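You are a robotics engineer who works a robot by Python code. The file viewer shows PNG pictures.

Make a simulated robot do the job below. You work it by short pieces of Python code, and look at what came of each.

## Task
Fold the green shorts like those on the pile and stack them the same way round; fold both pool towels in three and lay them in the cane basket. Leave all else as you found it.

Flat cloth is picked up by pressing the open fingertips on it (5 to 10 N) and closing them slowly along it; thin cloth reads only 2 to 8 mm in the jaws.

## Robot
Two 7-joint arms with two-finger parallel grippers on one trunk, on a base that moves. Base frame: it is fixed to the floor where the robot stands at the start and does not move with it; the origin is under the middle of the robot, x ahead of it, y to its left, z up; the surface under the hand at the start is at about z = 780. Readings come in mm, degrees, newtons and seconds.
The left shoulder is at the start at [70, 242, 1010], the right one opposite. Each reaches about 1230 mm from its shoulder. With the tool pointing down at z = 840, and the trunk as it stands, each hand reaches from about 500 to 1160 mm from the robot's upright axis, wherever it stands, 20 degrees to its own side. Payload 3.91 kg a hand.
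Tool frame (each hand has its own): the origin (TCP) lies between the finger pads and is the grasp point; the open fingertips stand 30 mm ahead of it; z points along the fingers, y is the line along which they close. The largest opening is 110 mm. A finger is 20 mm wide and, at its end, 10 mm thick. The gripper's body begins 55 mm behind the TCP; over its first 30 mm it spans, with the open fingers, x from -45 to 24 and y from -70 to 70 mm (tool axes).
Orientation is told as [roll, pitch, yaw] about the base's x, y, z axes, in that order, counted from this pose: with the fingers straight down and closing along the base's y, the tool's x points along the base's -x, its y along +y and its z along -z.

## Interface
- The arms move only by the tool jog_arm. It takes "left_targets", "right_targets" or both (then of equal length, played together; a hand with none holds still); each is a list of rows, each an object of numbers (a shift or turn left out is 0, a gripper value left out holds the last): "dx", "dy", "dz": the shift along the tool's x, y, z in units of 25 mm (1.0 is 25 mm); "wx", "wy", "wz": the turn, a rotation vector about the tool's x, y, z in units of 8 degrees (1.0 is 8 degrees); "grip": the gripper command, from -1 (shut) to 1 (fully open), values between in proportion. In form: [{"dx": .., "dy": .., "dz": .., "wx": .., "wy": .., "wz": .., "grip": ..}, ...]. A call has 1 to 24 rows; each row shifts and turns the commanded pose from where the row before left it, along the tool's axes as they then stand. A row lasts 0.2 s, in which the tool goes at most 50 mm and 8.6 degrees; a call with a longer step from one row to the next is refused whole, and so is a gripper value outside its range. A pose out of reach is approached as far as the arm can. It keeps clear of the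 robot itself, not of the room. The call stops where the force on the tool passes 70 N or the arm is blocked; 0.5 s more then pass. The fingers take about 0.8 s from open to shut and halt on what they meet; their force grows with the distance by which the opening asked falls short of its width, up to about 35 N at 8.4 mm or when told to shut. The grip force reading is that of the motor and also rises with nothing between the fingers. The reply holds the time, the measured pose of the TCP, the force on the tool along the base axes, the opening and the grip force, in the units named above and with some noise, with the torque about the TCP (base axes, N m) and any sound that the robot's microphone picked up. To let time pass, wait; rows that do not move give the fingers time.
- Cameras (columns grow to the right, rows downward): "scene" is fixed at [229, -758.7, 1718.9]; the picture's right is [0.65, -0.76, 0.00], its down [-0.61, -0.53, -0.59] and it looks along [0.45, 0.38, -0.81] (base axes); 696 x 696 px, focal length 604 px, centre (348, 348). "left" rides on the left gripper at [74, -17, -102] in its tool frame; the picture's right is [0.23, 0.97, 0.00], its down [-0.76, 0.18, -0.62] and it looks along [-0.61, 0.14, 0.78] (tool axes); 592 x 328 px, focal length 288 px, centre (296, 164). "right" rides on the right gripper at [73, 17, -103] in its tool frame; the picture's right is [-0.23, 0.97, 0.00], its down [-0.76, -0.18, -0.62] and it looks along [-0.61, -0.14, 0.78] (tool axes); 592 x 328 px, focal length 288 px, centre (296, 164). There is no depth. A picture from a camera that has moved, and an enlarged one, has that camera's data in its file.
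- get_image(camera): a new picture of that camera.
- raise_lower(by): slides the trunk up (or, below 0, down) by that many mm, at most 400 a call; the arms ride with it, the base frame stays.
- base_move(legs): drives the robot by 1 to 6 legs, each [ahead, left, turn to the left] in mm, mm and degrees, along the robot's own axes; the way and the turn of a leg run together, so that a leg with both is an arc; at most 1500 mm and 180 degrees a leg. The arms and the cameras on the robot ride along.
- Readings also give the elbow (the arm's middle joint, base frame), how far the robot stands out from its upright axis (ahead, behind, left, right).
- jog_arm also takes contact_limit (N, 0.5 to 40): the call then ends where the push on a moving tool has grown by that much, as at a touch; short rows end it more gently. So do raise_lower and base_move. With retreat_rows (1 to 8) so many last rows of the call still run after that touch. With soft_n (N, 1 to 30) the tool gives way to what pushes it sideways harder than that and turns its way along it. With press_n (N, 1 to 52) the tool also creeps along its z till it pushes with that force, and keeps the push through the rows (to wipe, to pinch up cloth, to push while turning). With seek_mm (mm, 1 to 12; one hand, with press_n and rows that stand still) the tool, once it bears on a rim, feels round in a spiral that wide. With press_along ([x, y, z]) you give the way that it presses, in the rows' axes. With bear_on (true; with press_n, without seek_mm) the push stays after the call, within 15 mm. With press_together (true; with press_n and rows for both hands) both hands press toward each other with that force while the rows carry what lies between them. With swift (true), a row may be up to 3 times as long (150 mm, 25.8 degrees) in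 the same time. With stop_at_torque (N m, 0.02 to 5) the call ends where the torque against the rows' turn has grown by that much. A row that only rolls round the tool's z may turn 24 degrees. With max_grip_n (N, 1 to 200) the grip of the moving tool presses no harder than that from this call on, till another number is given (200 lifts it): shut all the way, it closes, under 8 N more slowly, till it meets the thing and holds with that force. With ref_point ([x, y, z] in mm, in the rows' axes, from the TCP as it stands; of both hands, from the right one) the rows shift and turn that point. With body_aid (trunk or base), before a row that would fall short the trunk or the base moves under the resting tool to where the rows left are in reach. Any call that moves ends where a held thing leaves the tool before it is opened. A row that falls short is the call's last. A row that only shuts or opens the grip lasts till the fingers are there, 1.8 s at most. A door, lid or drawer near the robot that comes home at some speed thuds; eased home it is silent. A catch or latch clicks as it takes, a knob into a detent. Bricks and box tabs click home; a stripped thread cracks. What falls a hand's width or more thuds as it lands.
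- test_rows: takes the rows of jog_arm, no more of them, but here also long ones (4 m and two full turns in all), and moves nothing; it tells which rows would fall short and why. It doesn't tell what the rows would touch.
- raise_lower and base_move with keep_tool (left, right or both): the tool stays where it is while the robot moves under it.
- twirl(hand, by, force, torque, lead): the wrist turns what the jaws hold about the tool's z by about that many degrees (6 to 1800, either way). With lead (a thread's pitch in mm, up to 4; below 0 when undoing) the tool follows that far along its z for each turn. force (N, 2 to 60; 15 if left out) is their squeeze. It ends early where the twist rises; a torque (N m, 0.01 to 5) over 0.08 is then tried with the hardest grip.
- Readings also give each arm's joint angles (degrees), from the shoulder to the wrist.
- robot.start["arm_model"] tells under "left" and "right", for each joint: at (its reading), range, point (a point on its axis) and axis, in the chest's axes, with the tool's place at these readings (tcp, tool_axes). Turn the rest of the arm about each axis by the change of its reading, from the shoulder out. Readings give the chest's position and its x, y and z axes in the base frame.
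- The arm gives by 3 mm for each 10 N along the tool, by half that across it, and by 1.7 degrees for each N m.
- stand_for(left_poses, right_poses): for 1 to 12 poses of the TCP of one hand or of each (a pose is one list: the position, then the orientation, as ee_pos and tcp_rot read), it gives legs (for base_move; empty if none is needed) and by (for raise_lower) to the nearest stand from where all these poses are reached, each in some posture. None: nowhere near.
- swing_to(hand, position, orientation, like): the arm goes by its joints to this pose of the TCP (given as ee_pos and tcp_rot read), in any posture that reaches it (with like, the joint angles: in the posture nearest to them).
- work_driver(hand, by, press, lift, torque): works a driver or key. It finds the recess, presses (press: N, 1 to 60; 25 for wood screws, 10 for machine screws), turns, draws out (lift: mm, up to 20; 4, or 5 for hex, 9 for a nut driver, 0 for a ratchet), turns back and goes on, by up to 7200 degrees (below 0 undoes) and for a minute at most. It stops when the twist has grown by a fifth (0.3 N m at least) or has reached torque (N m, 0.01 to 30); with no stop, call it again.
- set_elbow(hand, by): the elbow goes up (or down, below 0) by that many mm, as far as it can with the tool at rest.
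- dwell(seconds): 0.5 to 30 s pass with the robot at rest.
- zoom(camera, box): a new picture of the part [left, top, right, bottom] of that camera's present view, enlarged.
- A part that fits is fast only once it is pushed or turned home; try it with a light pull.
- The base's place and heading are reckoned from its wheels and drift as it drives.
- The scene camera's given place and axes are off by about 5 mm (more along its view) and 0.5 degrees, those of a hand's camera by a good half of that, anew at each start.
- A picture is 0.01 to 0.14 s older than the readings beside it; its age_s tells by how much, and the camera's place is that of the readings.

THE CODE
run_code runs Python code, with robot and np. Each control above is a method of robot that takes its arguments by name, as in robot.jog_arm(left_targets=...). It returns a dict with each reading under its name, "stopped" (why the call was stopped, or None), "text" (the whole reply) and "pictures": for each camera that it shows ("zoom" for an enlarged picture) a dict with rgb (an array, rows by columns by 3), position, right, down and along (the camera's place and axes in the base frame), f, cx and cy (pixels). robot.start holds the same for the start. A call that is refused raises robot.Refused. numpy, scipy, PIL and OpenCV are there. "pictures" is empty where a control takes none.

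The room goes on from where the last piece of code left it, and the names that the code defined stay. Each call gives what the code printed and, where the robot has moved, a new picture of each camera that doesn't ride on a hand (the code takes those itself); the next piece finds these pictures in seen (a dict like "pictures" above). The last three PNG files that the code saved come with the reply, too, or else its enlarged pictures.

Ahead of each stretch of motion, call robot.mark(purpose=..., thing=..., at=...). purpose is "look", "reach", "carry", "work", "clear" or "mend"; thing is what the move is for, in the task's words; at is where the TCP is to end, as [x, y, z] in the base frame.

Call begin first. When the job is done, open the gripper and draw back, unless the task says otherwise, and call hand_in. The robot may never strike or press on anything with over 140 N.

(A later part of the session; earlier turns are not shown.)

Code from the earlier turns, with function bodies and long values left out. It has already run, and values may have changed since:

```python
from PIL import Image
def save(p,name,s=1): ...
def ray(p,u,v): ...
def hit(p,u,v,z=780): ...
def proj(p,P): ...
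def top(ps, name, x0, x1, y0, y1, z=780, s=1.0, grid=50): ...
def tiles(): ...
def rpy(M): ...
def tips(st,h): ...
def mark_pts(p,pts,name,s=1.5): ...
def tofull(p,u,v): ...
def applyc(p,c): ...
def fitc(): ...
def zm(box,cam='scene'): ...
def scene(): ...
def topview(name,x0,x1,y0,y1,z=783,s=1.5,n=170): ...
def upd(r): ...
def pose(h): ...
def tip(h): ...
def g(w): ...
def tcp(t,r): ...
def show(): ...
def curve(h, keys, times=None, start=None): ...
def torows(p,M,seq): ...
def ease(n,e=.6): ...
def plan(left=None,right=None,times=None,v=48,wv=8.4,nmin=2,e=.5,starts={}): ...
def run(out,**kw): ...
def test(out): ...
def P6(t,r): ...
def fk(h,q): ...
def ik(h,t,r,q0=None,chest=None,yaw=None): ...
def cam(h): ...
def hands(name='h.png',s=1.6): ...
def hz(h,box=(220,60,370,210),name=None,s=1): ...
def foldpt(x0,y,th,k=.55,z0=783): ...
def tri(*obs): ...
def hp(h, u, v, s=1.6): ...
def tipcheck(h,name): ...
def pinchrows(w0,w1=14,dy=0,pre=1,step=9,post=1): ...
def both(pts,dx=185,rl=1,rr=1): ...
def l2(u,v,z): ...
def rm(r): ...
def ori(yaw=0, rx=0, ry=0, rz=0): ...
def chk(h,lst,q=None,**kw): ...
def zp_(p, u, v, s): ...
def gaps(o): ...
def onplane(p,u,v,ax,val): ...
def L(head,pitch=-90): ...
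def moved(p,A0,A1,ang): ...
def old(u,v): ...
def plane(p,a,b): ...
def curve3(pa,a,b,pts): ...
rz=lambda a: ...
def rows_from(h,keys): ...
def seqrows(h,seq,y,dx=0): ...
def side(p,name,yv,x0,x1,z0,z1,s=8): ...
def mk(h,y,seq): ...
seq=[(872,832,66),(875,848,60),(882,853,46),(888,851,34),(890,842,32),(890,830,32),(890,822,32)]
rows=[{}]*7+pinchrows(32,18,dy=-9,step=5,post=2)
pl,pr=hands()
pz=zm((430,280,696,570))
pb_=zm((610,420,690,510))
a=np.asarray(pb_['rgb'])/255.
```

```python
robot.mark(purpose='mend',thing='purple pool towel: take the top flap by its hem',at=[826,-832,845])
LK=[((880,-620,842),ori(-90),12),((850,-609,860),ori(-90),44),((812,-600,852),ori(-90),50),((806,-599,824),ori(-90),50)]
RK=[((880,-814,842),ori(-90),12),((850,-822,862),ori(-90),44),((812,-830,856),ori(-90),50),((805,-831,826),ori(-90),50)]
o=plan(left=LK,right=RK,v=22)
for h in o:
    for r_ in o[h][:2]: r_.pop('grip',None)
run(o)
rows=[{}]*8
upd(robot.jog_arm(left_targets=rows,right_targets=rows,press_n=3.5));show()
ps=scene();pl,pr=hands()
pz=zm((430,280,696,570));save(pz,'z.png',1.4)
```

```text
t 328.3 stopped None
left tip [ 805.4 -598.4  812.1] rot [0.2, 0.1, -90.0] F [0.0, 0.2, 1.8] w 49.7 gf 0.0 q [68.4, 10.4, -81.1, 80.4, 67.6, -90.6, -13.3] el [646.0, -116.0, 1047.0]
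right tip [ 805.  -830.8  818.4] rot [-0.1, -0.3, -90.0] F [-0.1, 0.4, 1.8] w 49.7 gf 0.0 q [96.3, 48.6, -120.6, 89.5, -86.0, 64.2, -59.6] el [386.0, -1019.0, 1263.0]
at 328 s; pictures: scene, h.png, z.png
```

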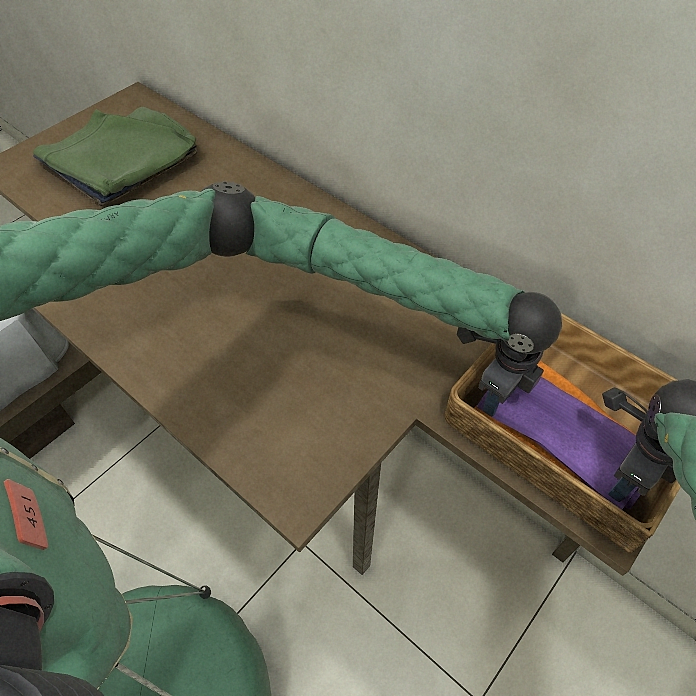

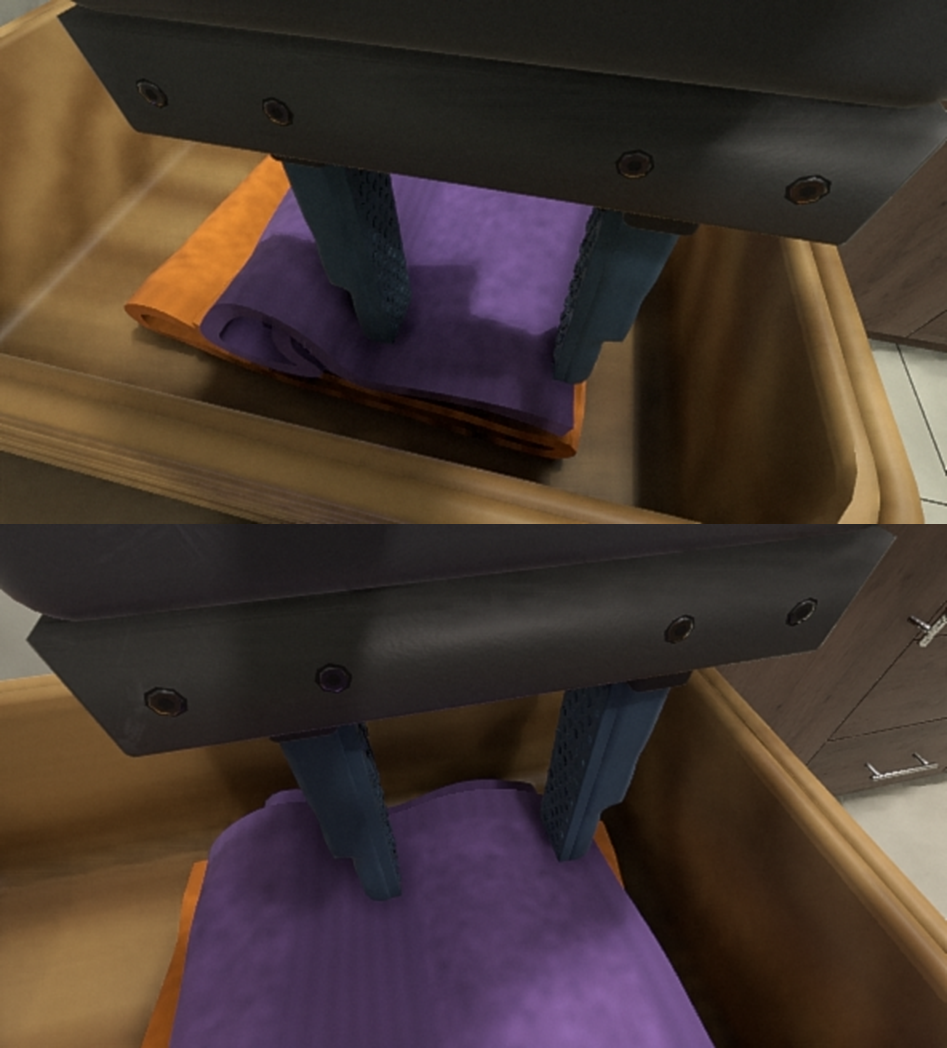

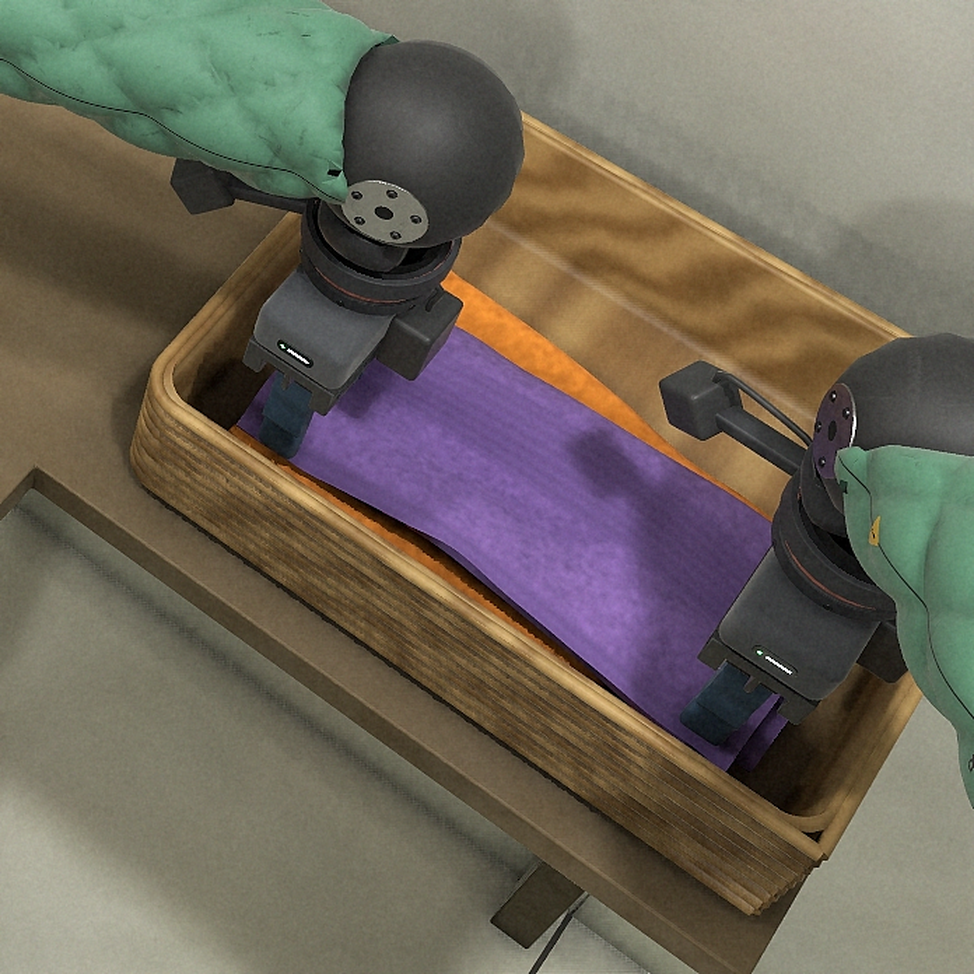

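```python
rows=pinchrows(50,16,dy=20,pre=2,step=6,post=1)
upd(robot.jog_arm(left_targets=rows,right_targets=rows,press_n=3.5));show()
ps=scene();pl,pr=hands()
pz=zm((430,280,696,570));save(pz,'z.png',1.4)
_=hz('left',(180,20,420,153),'hzl.png',1.8)
```

```text
t 331.3 stopped None
left tip [ 824.8 -599.4  809.1] rot [-0.2, 0.2, -90.0] F [-1.6, -1.0, 3.3] w 11.5 gf 35.5 q [68.7, 9.5, -80.8, 76.9, 68.0, -90.3, -15.8] el [646.0, -124.0, 1049.0]
right tip [ 824.2 -830.7  815.9] rot [-0.1, -0.1, -90.2] F [-0.8, 2.4, 2.8] w 13.3 gf 32.9 q [95.2, 47.0, -119.6, 86.3, -84.9, 64.4, -61.0] el [399.0, -1009.0, 1257.0]
at 331 s; pictures: scene, h.png, z.png, hzl.png
```

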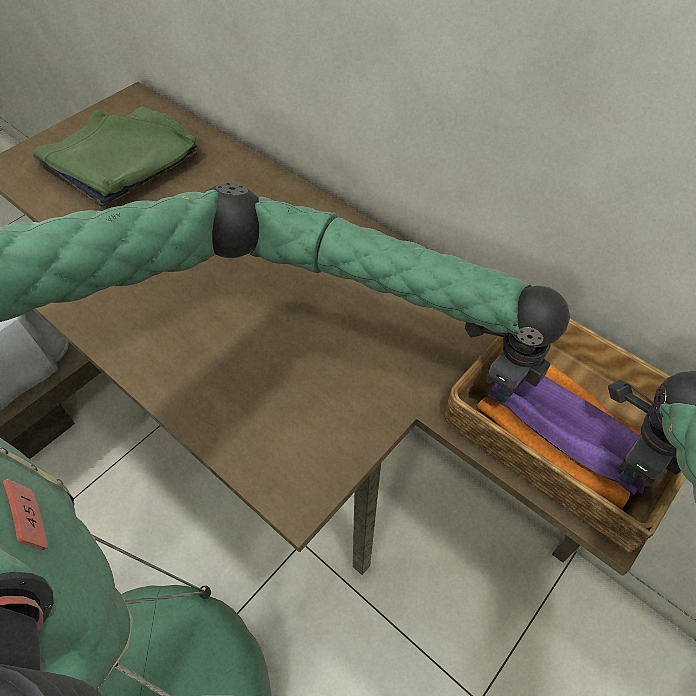

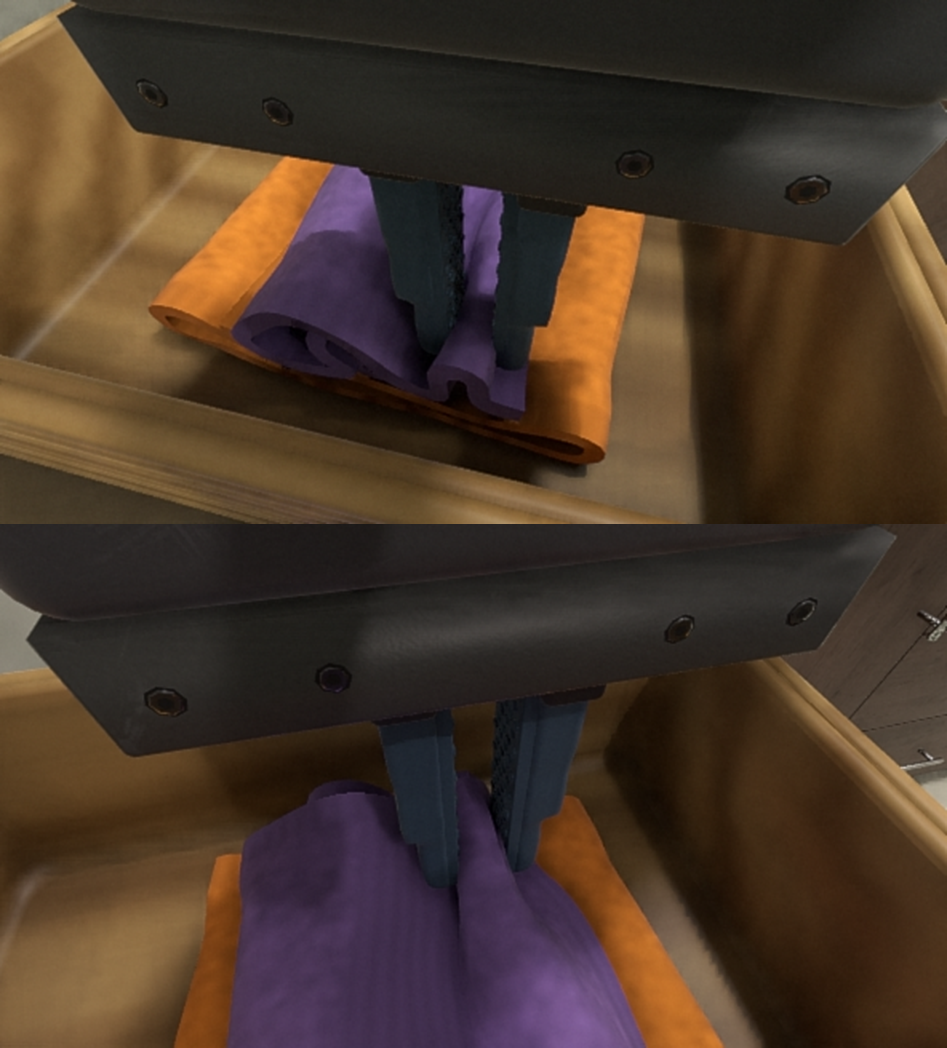

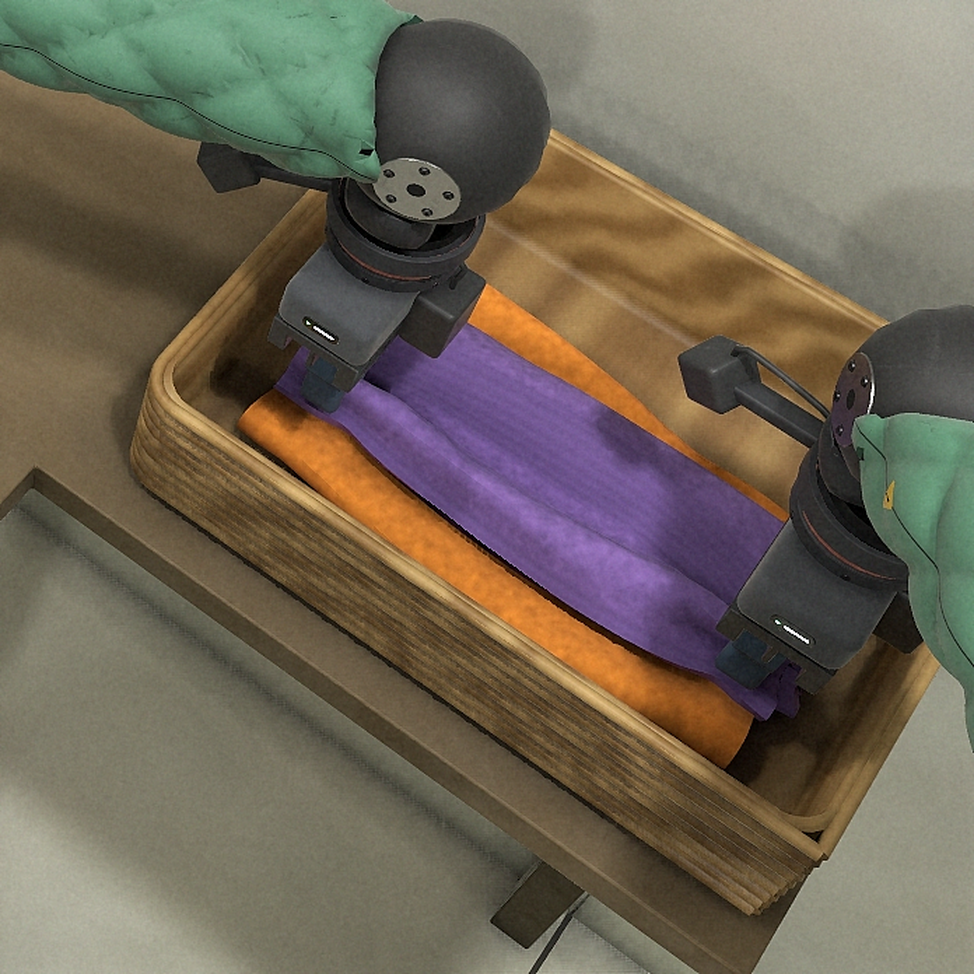

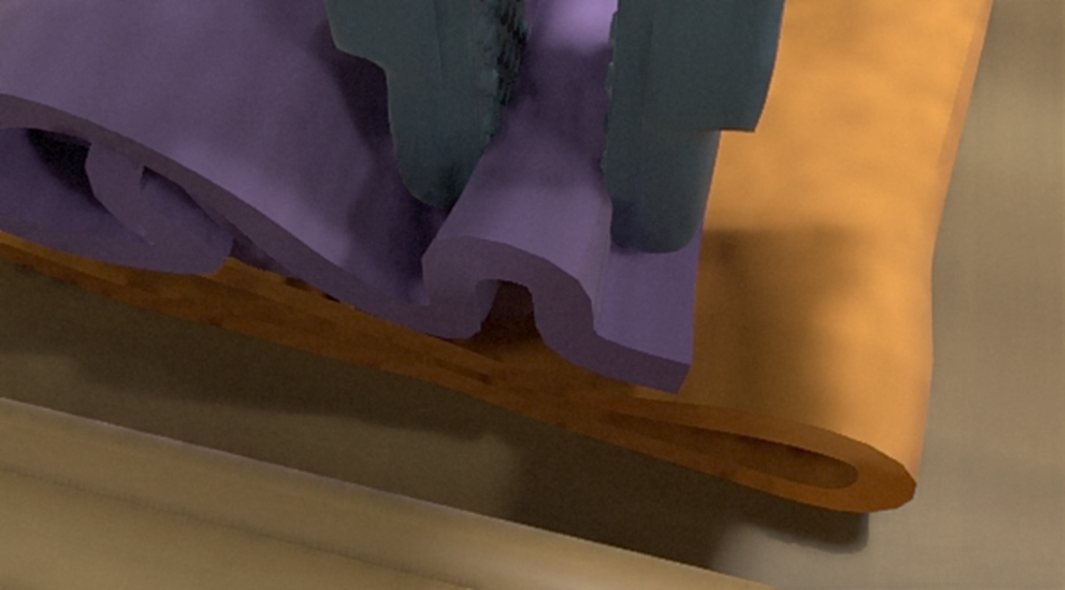

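```python
robot.mark(purpose='mend',thing='purple pool towel: hang it so the pleat falls out',at=[890,-830,975])
LK=[((828,-600,845),ori(-90)),((858,-601,905),ori(-90)),((888,-601,945),ori(-90))]
RK=[((828,-831,848),ori(-90)),((858,-831,906),ori(-90)),((888,-831,945),ori(-90))]
o=plan(left=LK,right=RK,v=22);run(o);show()
ps=scene();pl,pr=hands()
pz=zm((430,280,696,570));save(pz,'z.png',1.4)
_=hz('left',(180,0,420,133),'hzl.png',1.8)
```

```text
t 333.9 stopped None
left tip [ 887.9 -600.2  944. ] rot [0.0, -0.1, -90.0] F [-0.4, -0.5, -1.1] w 11.5 gf 35.3 q [76.7, 8.1, -75.9, 71.6, 73.0, -96.5, -20.6] el [667.0, -141.0, 1125.0]
right tip [ 888.3 -830.6  943.4] rot [0.1, -0.5, -89.8] F [-0.1, 0.8, -0.5] w 13.0 gf 32.8 q [101.5, 43.5, -116.2, 79.8, -79.2, 73.6, -65.8] el [420.0, -987.0, 1308.0]
at 334 s; pictures: scene, h.png, z.png, hzl.png
```

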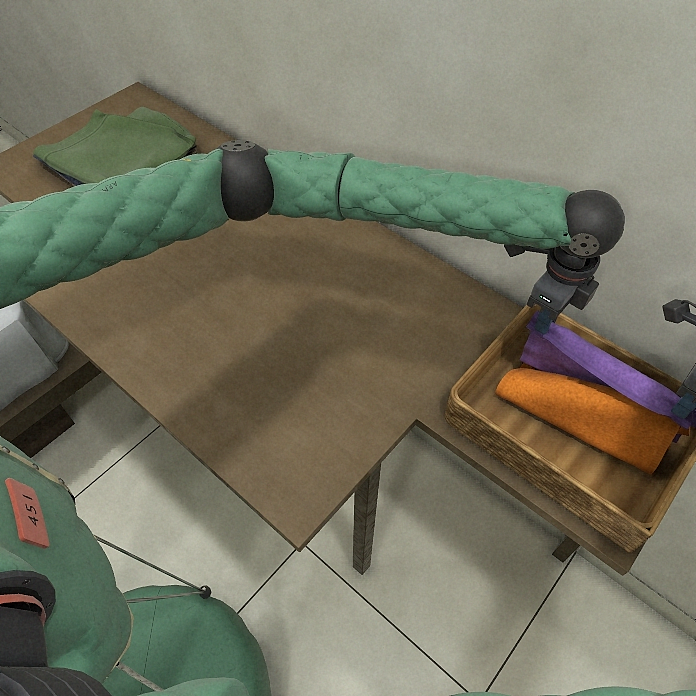

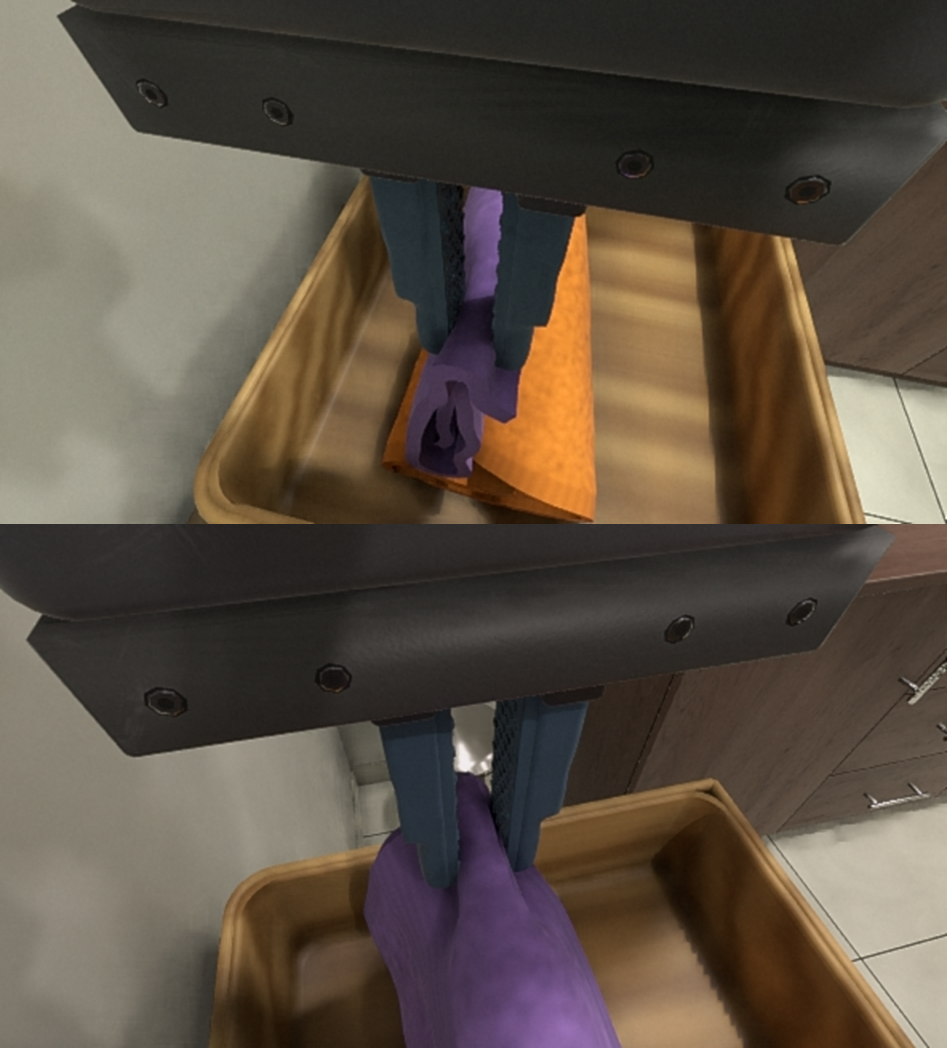

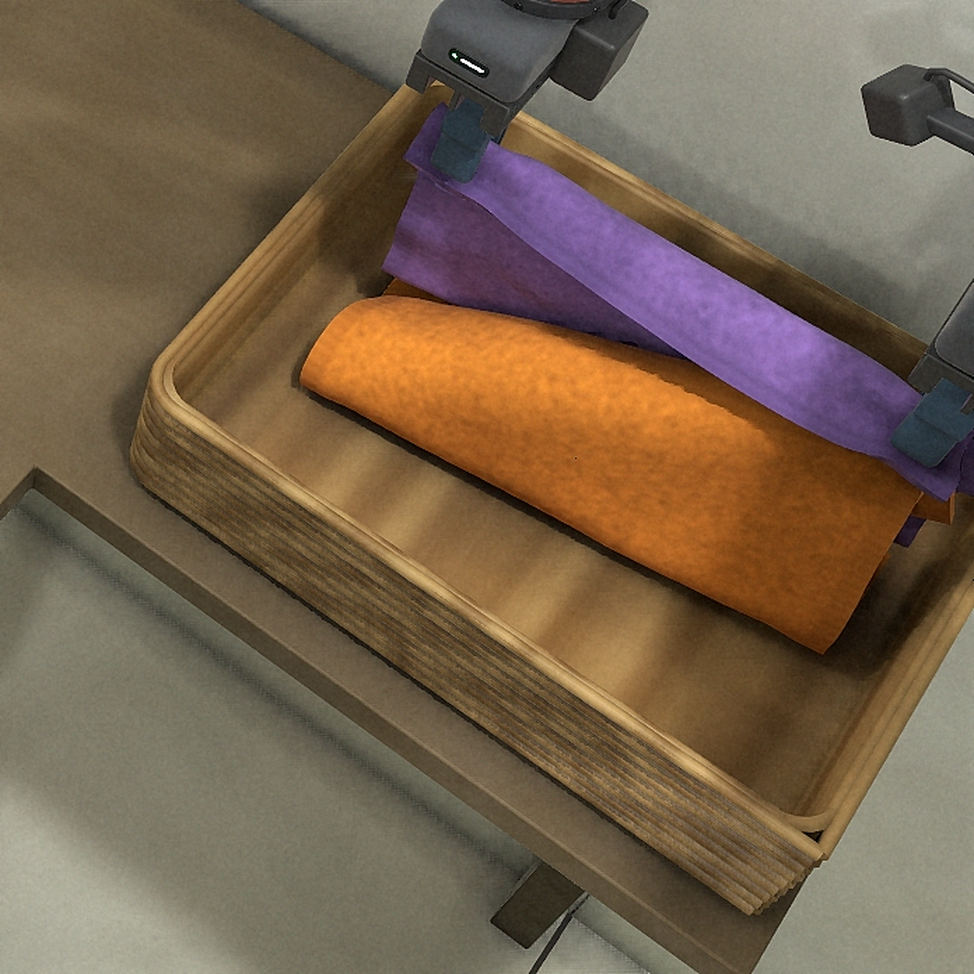

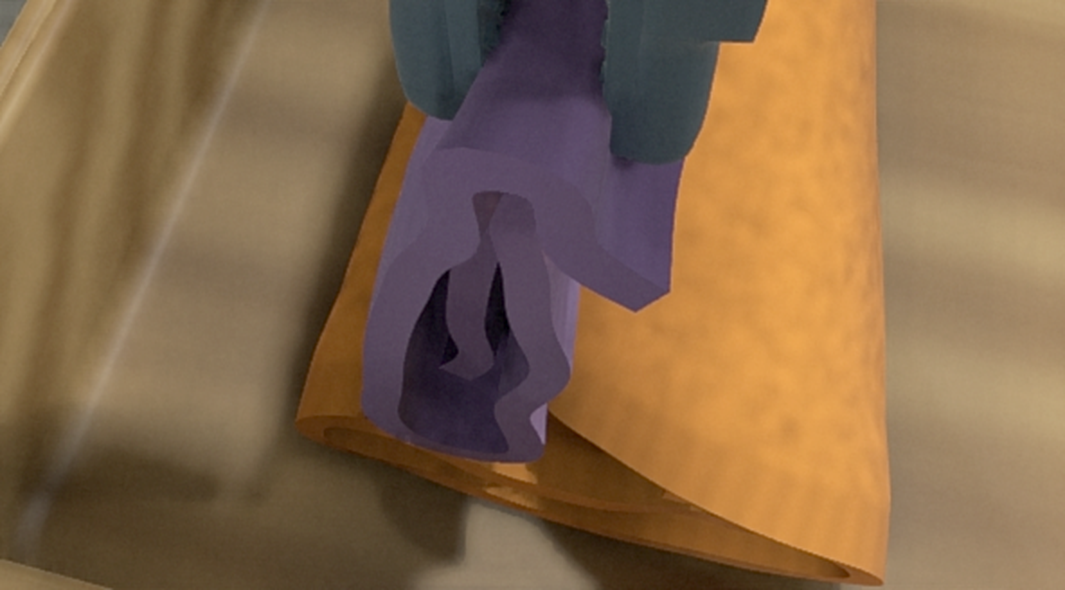

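```python
pb_=zm((600,370,696,490));a=np.asarray(pb_['rgb'])/255.;Image.fromarray((255*a**.7).astype(np.uint8)).resize((1000,1000),Image.LANCZOS).save('z.png')
pa=hz('left',(160,0,440,200),'hzl.png',1.8);pc=hz('right',(160,0,440,200),'hzr.png',1.8)
print('orange near',hit(pz,300/1.4,382/1.4,793).round(),hit(pz,824/1.4,652/1.4,795).round(),hit(pl,*hp('left',593,518),793).round(),hit(pl,*hp('left',585,215),800).round(),'far',hit(pl,*hp('left',383,465),797).round())
```

```text
orange near [ 822. -585.  793.] [ 858. -861.  795.] [ 819. -588.  793.] [ 842. -813.  800.] far [ 939. -587.  797.]
at 334 s; pictures: z.png, hzl.png, hzr.png
```

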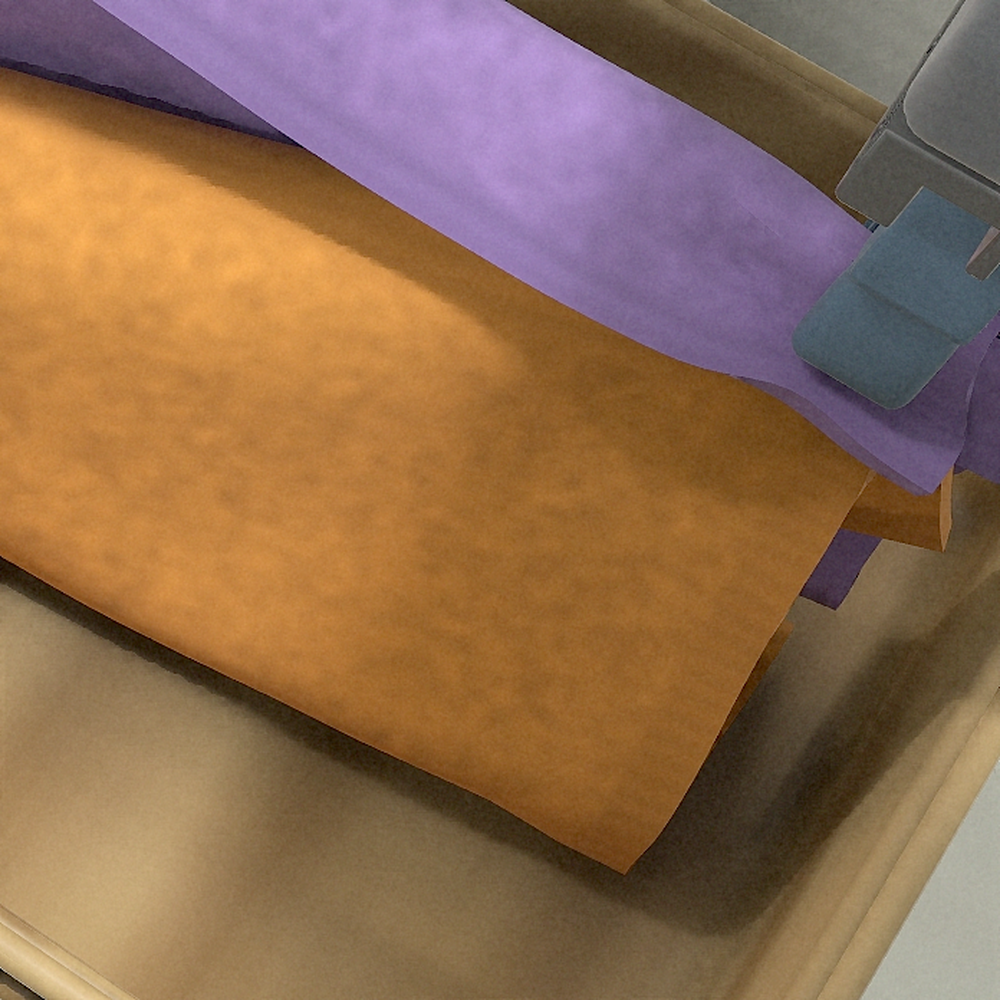

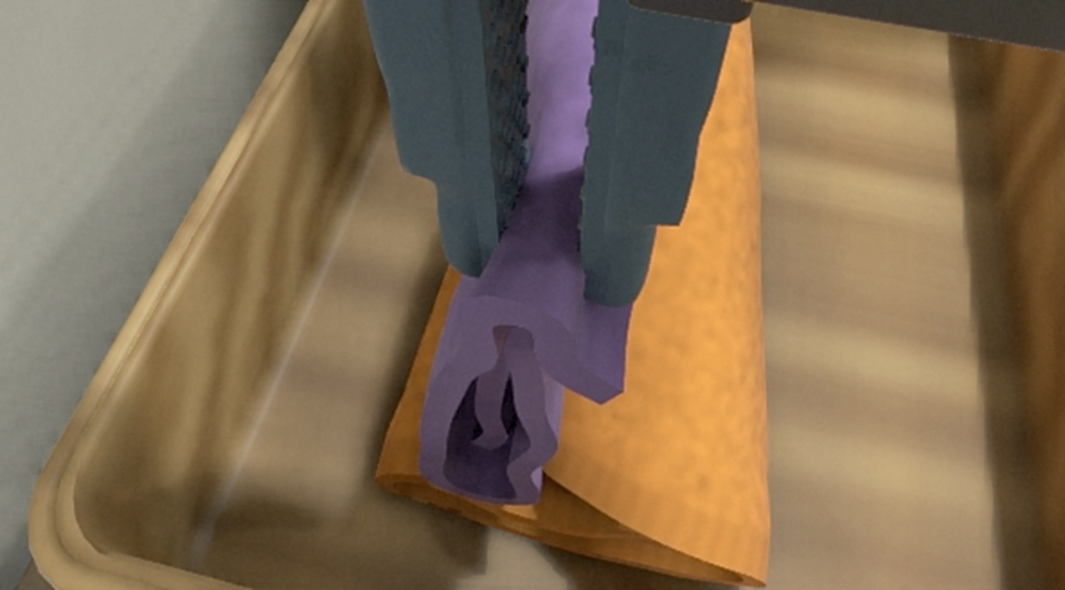

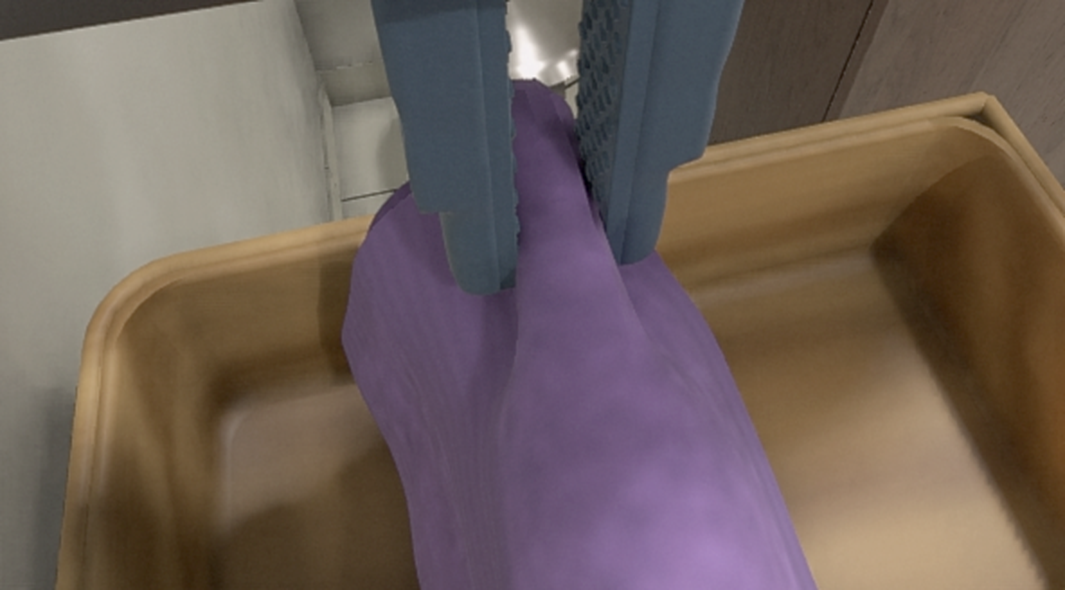

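```python
robot.mark(purpose='mend',thing='lay the purple pool towel back on the orange one',at=[830,-831,848])
pth=[(900,928),(904,908),(888,886),(861,864),(840,840),(829,822)]
LK=[((x,-601,z),ori(-90)) for x,z in pth];RK=[((x,-831,z+1),ori(-90)) for x,z in pth]
o=plan(left=LK,right=RK,v=14);print(len(o['left']));run(o);show()
ps=scene();pl,pr=hands()
pz=zm((430,280,696,570));save(pz,'z.png',1.4)
_=hz('left',(180,20,440,164),'hzl.png',1.8)
```

```text
15
t 337.6 stopped None
left tip [ 829.  -600.6  822.4] rot [0.1, -0.1, -90.0] F [-0.3, -0.5, 0.3] w 11.5 gf 34.7 q [69.0, 9.6, -79.9, 77.2, 67.8, -90.8, -15.9] el [648.0, -124.0, 1054.1]
right tip [ 828.8 -830.3  823.6] rot [0.2, 0.3, -89.9] F [0.1, 0.9, 1.4] w 13.0 gf 31.1 q [95.1, 47.2, -118.6, 86.2, -84.8, 64.8, -61.6] el [398.1, -1010.0, 1259.0]
at 338 s; pictures: scene, h.png, z.png, hzl.png
```

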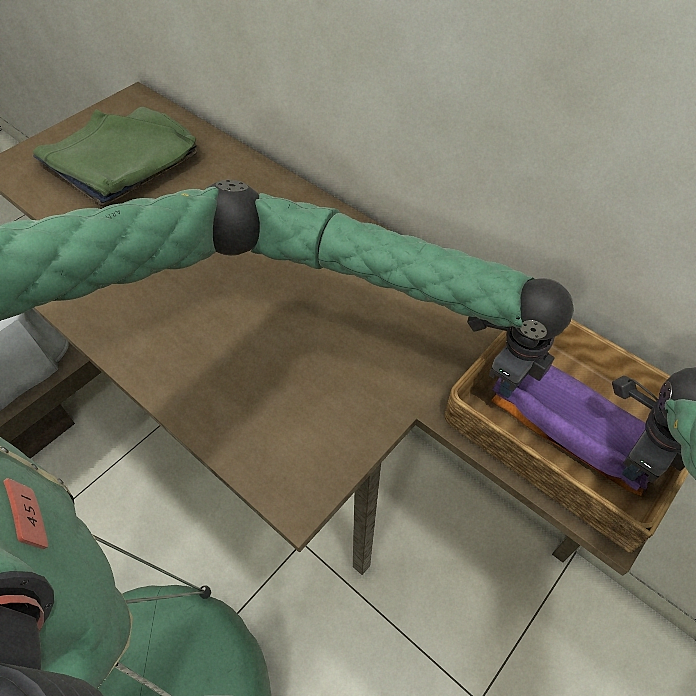

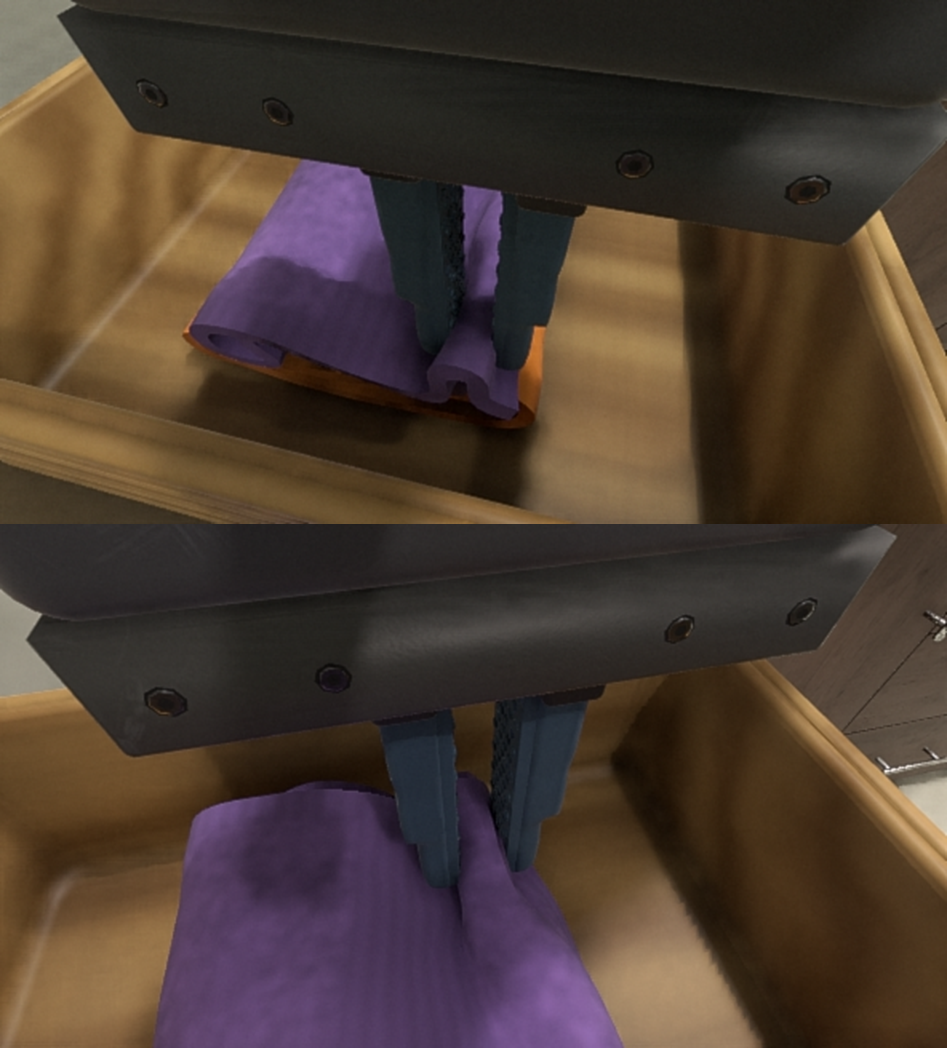

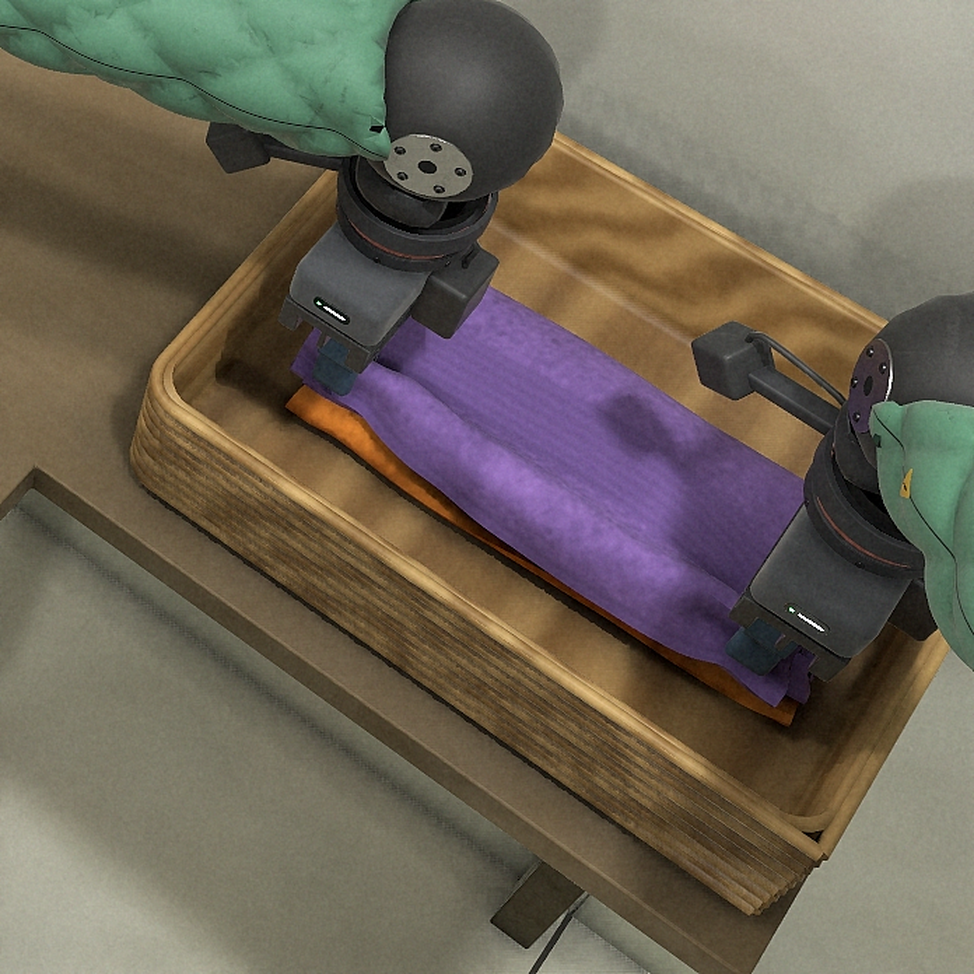

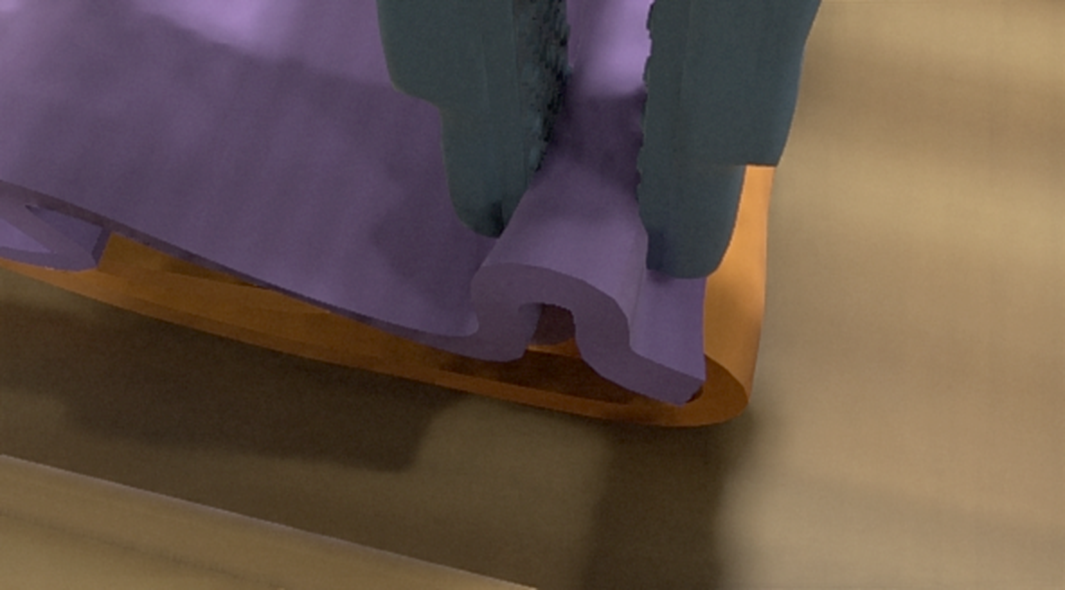

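```python
print('orange near',hit(pz,286/1.4,406/1.4,795).round(),hit(pz,792/1.4,725/1.4,795).round(),hit(pl,*hp('left',535,420),793).round(),'far',hit(pl,*hp('left',183,335),795).round())
print('purple far',hit(pl,*hp('left',188,328),815).round(),hit(pr,*hp('right',190,825),820).round(),hit(pr,*hp('right',155,1040),820).round())
LK=[((832,-606,880),ori(-90,5)),((838,-630,980),ori(-90,12)),((836,-650,1085),ori(-90,10)),((800,-560,1150),ori(-90,5)),((740,-400,1150),ori(-90,5))]
chk('left',LK)
for a in (0,-30,-60,-90,-120):
    print(a);chk('left',[((760,-400,1150),ori(-90,0,0,a)),((760,-400,1150),ori(-90,40,0,a))])
for a in (30,60,90):
    print(a);chk('left',[((760,-400,1150),ori(-90,0,0,a)),((760,-400,1150),ori(-90,40,0,a))])
```

```text
orange near [ 803. -588.  795.] [ 813. -866.  795.] [ 805. -589.  793.] far [ 945. -590.  795.]
purple far [ 929. -585.  815.] [ 924. -868.  820.] [ 923. -798.  820.]
left [ 832 -606  880] [  0.   5. -90.] err 0.0 [ 73.   7. -80.  74.  70. -97. -16.] elbow [ 662. -155. 1088.]
left [ 838 -630  980] [  0.  12. -90.] err 0.0 [  80.    2.  -79.   69.   74. -107.  -16.] elbow [ 669. -206. 1153.]
left [ 836 -650 1085] [  0.  10. -90.] err 0.0 [  85.   -0.  -75.   68.   77. -111.  -16.] elbow [ 672. -225. 1207.]
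left [ 800 -560 1150] [  0.   5. -90.] err 0.0 [  85.   11.  -69.   85.   82. -114.  -10.] elbow [ 685. -119. 1210.]
left [ 740 -400 1150] [  0.   5. -90.] err 0.0 [  83.   28.  -67.  106.   89. -115.   -5.] elbow [ 663.   45. 1199.]
0
left [ 760 -400 1150] [  0.   0. -90.] err 0.0 [  83.   30.  -67.  105.   89. -110.   -8.] elbow [ 658.   59. 1197.]
left [ 760 -400 1150] [  0.  40. -90.] err 0.0 [ 112.   16. -110.   95.  105. -115.  -10.] elbow [ 650.  -66. 1431.]
-30
left [ 760 -400 1150] [   0.    0. -120.] err 0.0 [  83.   30.  -67.  105.   89. -110.  -38.] elbow [ 658.   59. 1198.]
left [ 760 -400 1150] [   0.   40. -120.] err 0.0 [ 108.   20. -102.  105.   84. -115.  -32.] elbow [ 658.  -29. 1393.]
-60
left [ 760 -400 1150] [   0.    0. -150.] err 0.0 [  83.   30.  -67.  105.   89. -110.  -68.] elbow [ 658.   59. 1199.]
left [ 760 -400 1150] [   0.   40. -150.] err 0.0 [  96.   27.  -87.  116.   63. -115.  -61.] elbow [ 666.   28. 1294.]
-90
left [ 760 -400 1150] [   0.    0. -180.] err 0.0 [  83.   30.  -67.  105.   89. -110.  -98.] elbow [ 658.   60. 1200.]
left [ 760 -400 1150] [   0.   40. -180.] err 0.0 [  86.   34.  -76.  123.   52. -104.  -92.] elbow [ 649.   89. 1216.]
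-120
left [ 760 -400 1150] [  0.   0. 150.] err 0.0 [  83.   30.  -67.  105.   89. -110. -128.] elbow [ 658.   60. 1201.]
left [ 760 -400 1150] [  0.  40. 150.] err 0.0 [  77.   39.  -65.  125.   56.  -88. -123.] elbow [ 617.  143. 1155.]
30
left [ 760 -400 1150] [  0.   0. -60.] err 0.0 [  83.   30.  -67.  105.   89. -111.   22.] elbow [ 658.   58. 1196.]
left [ 760 -400 1150] [  0.  40. -60.] err 0.0 [ 112.   16. -112.   87.  121. -115.   14.] elbow [ 652.  -67. 1426.]
60
left [ 760 -400 1150] [  0.   0. -30.] err 0.0 [  83.   30.  -66.  105.   89. -111.   52.] elbow [ 658.   57. 1194.]
left [ 760 -400 1150] [  0.  40. -30.] err 0.0 [ 104.   21. -103.   83.  130. -115.   43.] elbow [ 666.  -21. 1361.]
90
left [ 760 -400 1150] [0. 0. 0.] err 0.0 [  82.   30.  -66.  105.   88. -111.   82.] elbow [ 658.   56. 1192.]
left [ 760 -400 1150] [ 0. 40.  0.] err 0.0 [  86.   27.  -75.   85.  125. -115.   79.] elbow [ 668.   30. 1214.]
at 338 s; pictures: none, as the robot has not moved
```

```python
robot.mark(purpose='mend',thing='free the orange towel from the right jaws',at=[800,-860,1000])
Rr=ori(-90)
seq=[((829,-831,823),Rr,24),((826,-831,823),Rr,36),((824,-831,824),Rr,42),((824,-831,826),Rr,42),((824,-832,850),Rr,42),((822,-836,890),Rr,42)]
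p,M=pose('right');rr=torows(p,M,[(tcp(t,r),r,w) for t,r,w in seq])
upd(robot.jog_arm(right_targets=rr))
robot.mark(purpose='mend',thing='lift the purple pool towel off the orange one',at=[770,-430,1160])
LK=[((833,-606,880),ori(-90,4)),((842,-622,980),ori(-90,9)),((842,-622,1085),ori(-90,7)),((815,-545,1135),ori(-90,2)),((770,-420,1135),ori(-90,0))]
RK=[((815,-850,950),Rr,42),((805,-865,990),Rr,42),((800,-865,1000),Rr,42),((805,-830,990),Rr,42),((815,-780,960),Rr,42)]
o=plan(left=LK,right=RK,times=[1,2.3,3.6,4.8,6.2],v=32);print(len(o['left']));test(o);gaps(o)
run(o);show()
ps=scene();pl,pr=hands()
pz=zm((400,240,696,570));save(pz,'z.png',1.4)
```

```text
23
23 rows: every row is in reach
[248. 250. 253. 254. 254. 253. 251. 248. 246. 246. 249. 255. 261. 273.
 292. 310. 324. 338. 352. 366. 380. 392. 403.]
t 344.4 stopped None
left tip [ 771.  -421.1 1134.8] rot [-0.2, 0.4, -90.2] F [-0.2, -0.1, -1.4] w 11.5 gf 34.8 q [90.9, 29.7, -77.6, 103.1, 93.3, -102.6, -7.9] el [657.0, 59.0, 1254.0]
right tip [ 815.9 -780.3  960.4] rot [0.3, 0.0, -90.0] F [0.0, -0.1, 0.4] w 41.8 gf 0.1 q [104.7, 48.3, -116.4, 94.2, -81.7, 73.6, -55.9] el [382.0, -1015.0, 1320.0]
at 346 s; pictures: scene, h.png, z.png
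```

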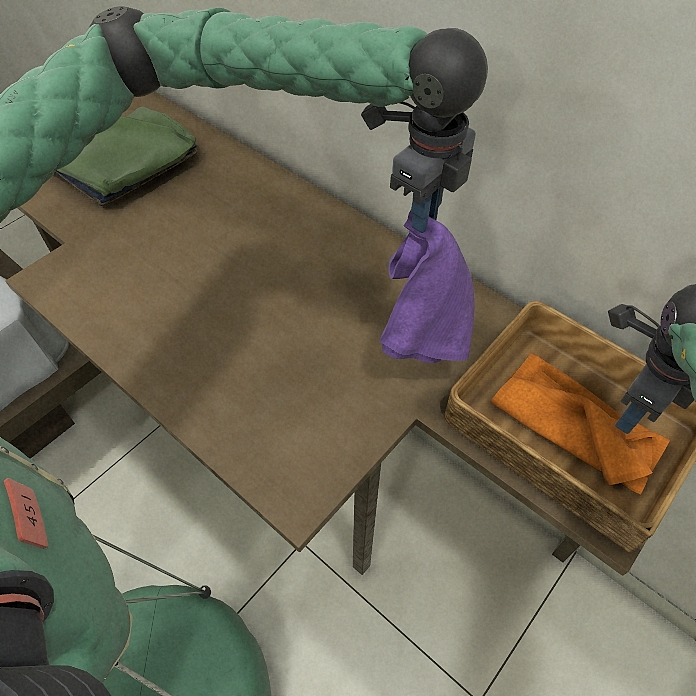

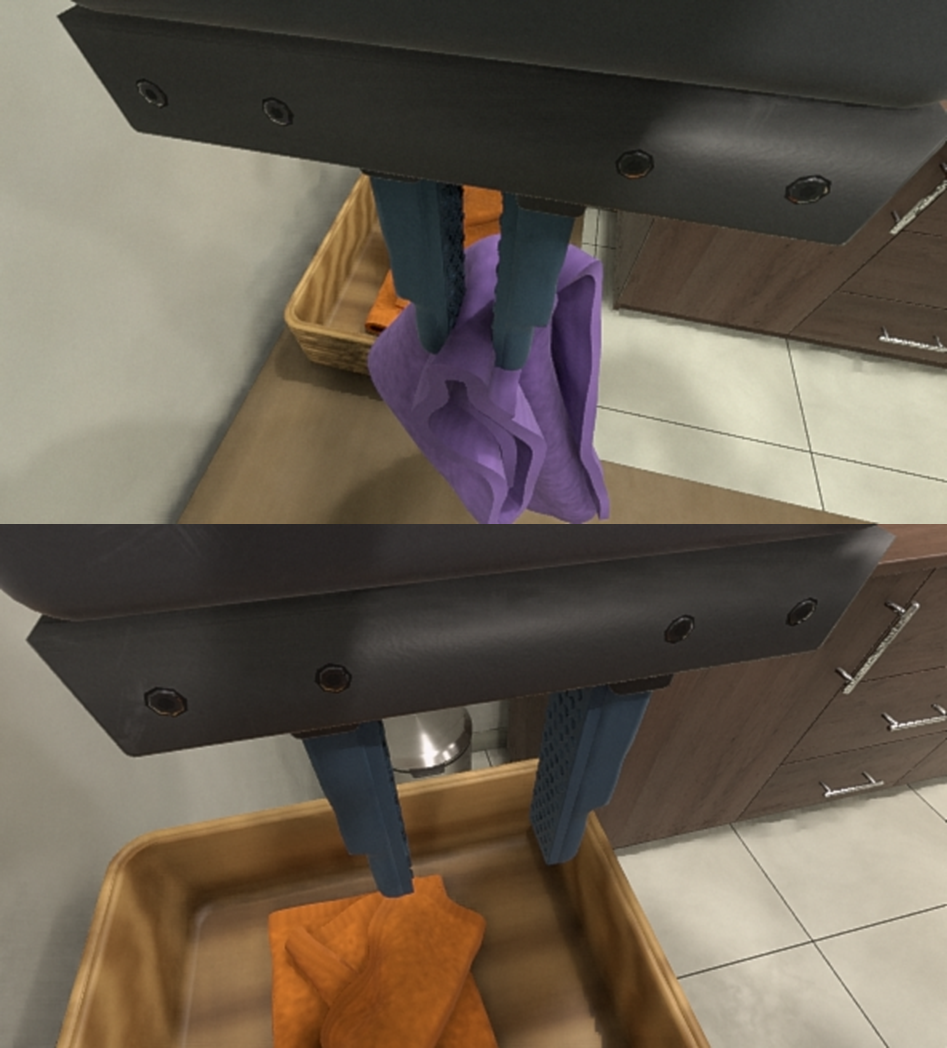

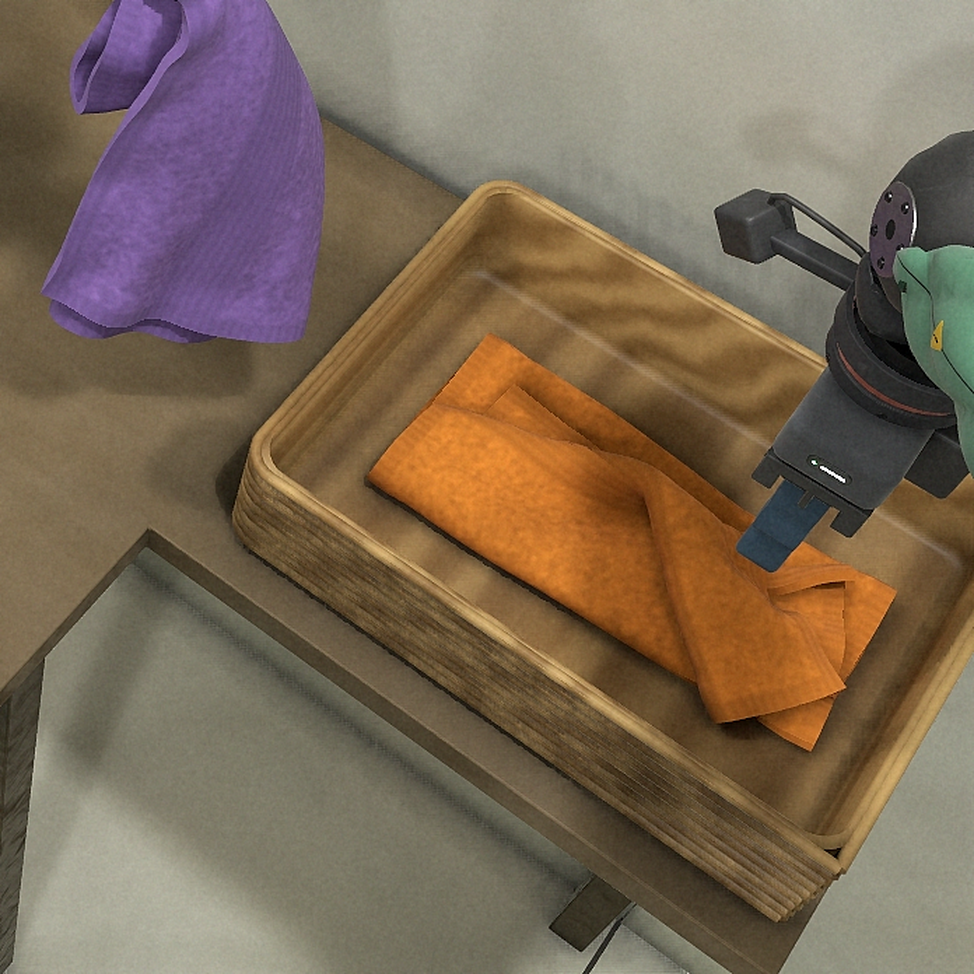

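```python
pb_=zm((480,340,680,510));a=np.asarray(pb_['rgb'])/255.;Image.fromarray((255*a**.9).astype(np.uint8)).resize((1040,1040),Image.LANCZOS).save('z.png')
top([pb_],'t.png',760,980,-890,-560,z=802,s=3,grid=25)
pc=hz('right',(250,0,450,130),'hzr.png',1.8)
```

```text
at 349 s; pictures: z.png, t.png, hzr.png
```

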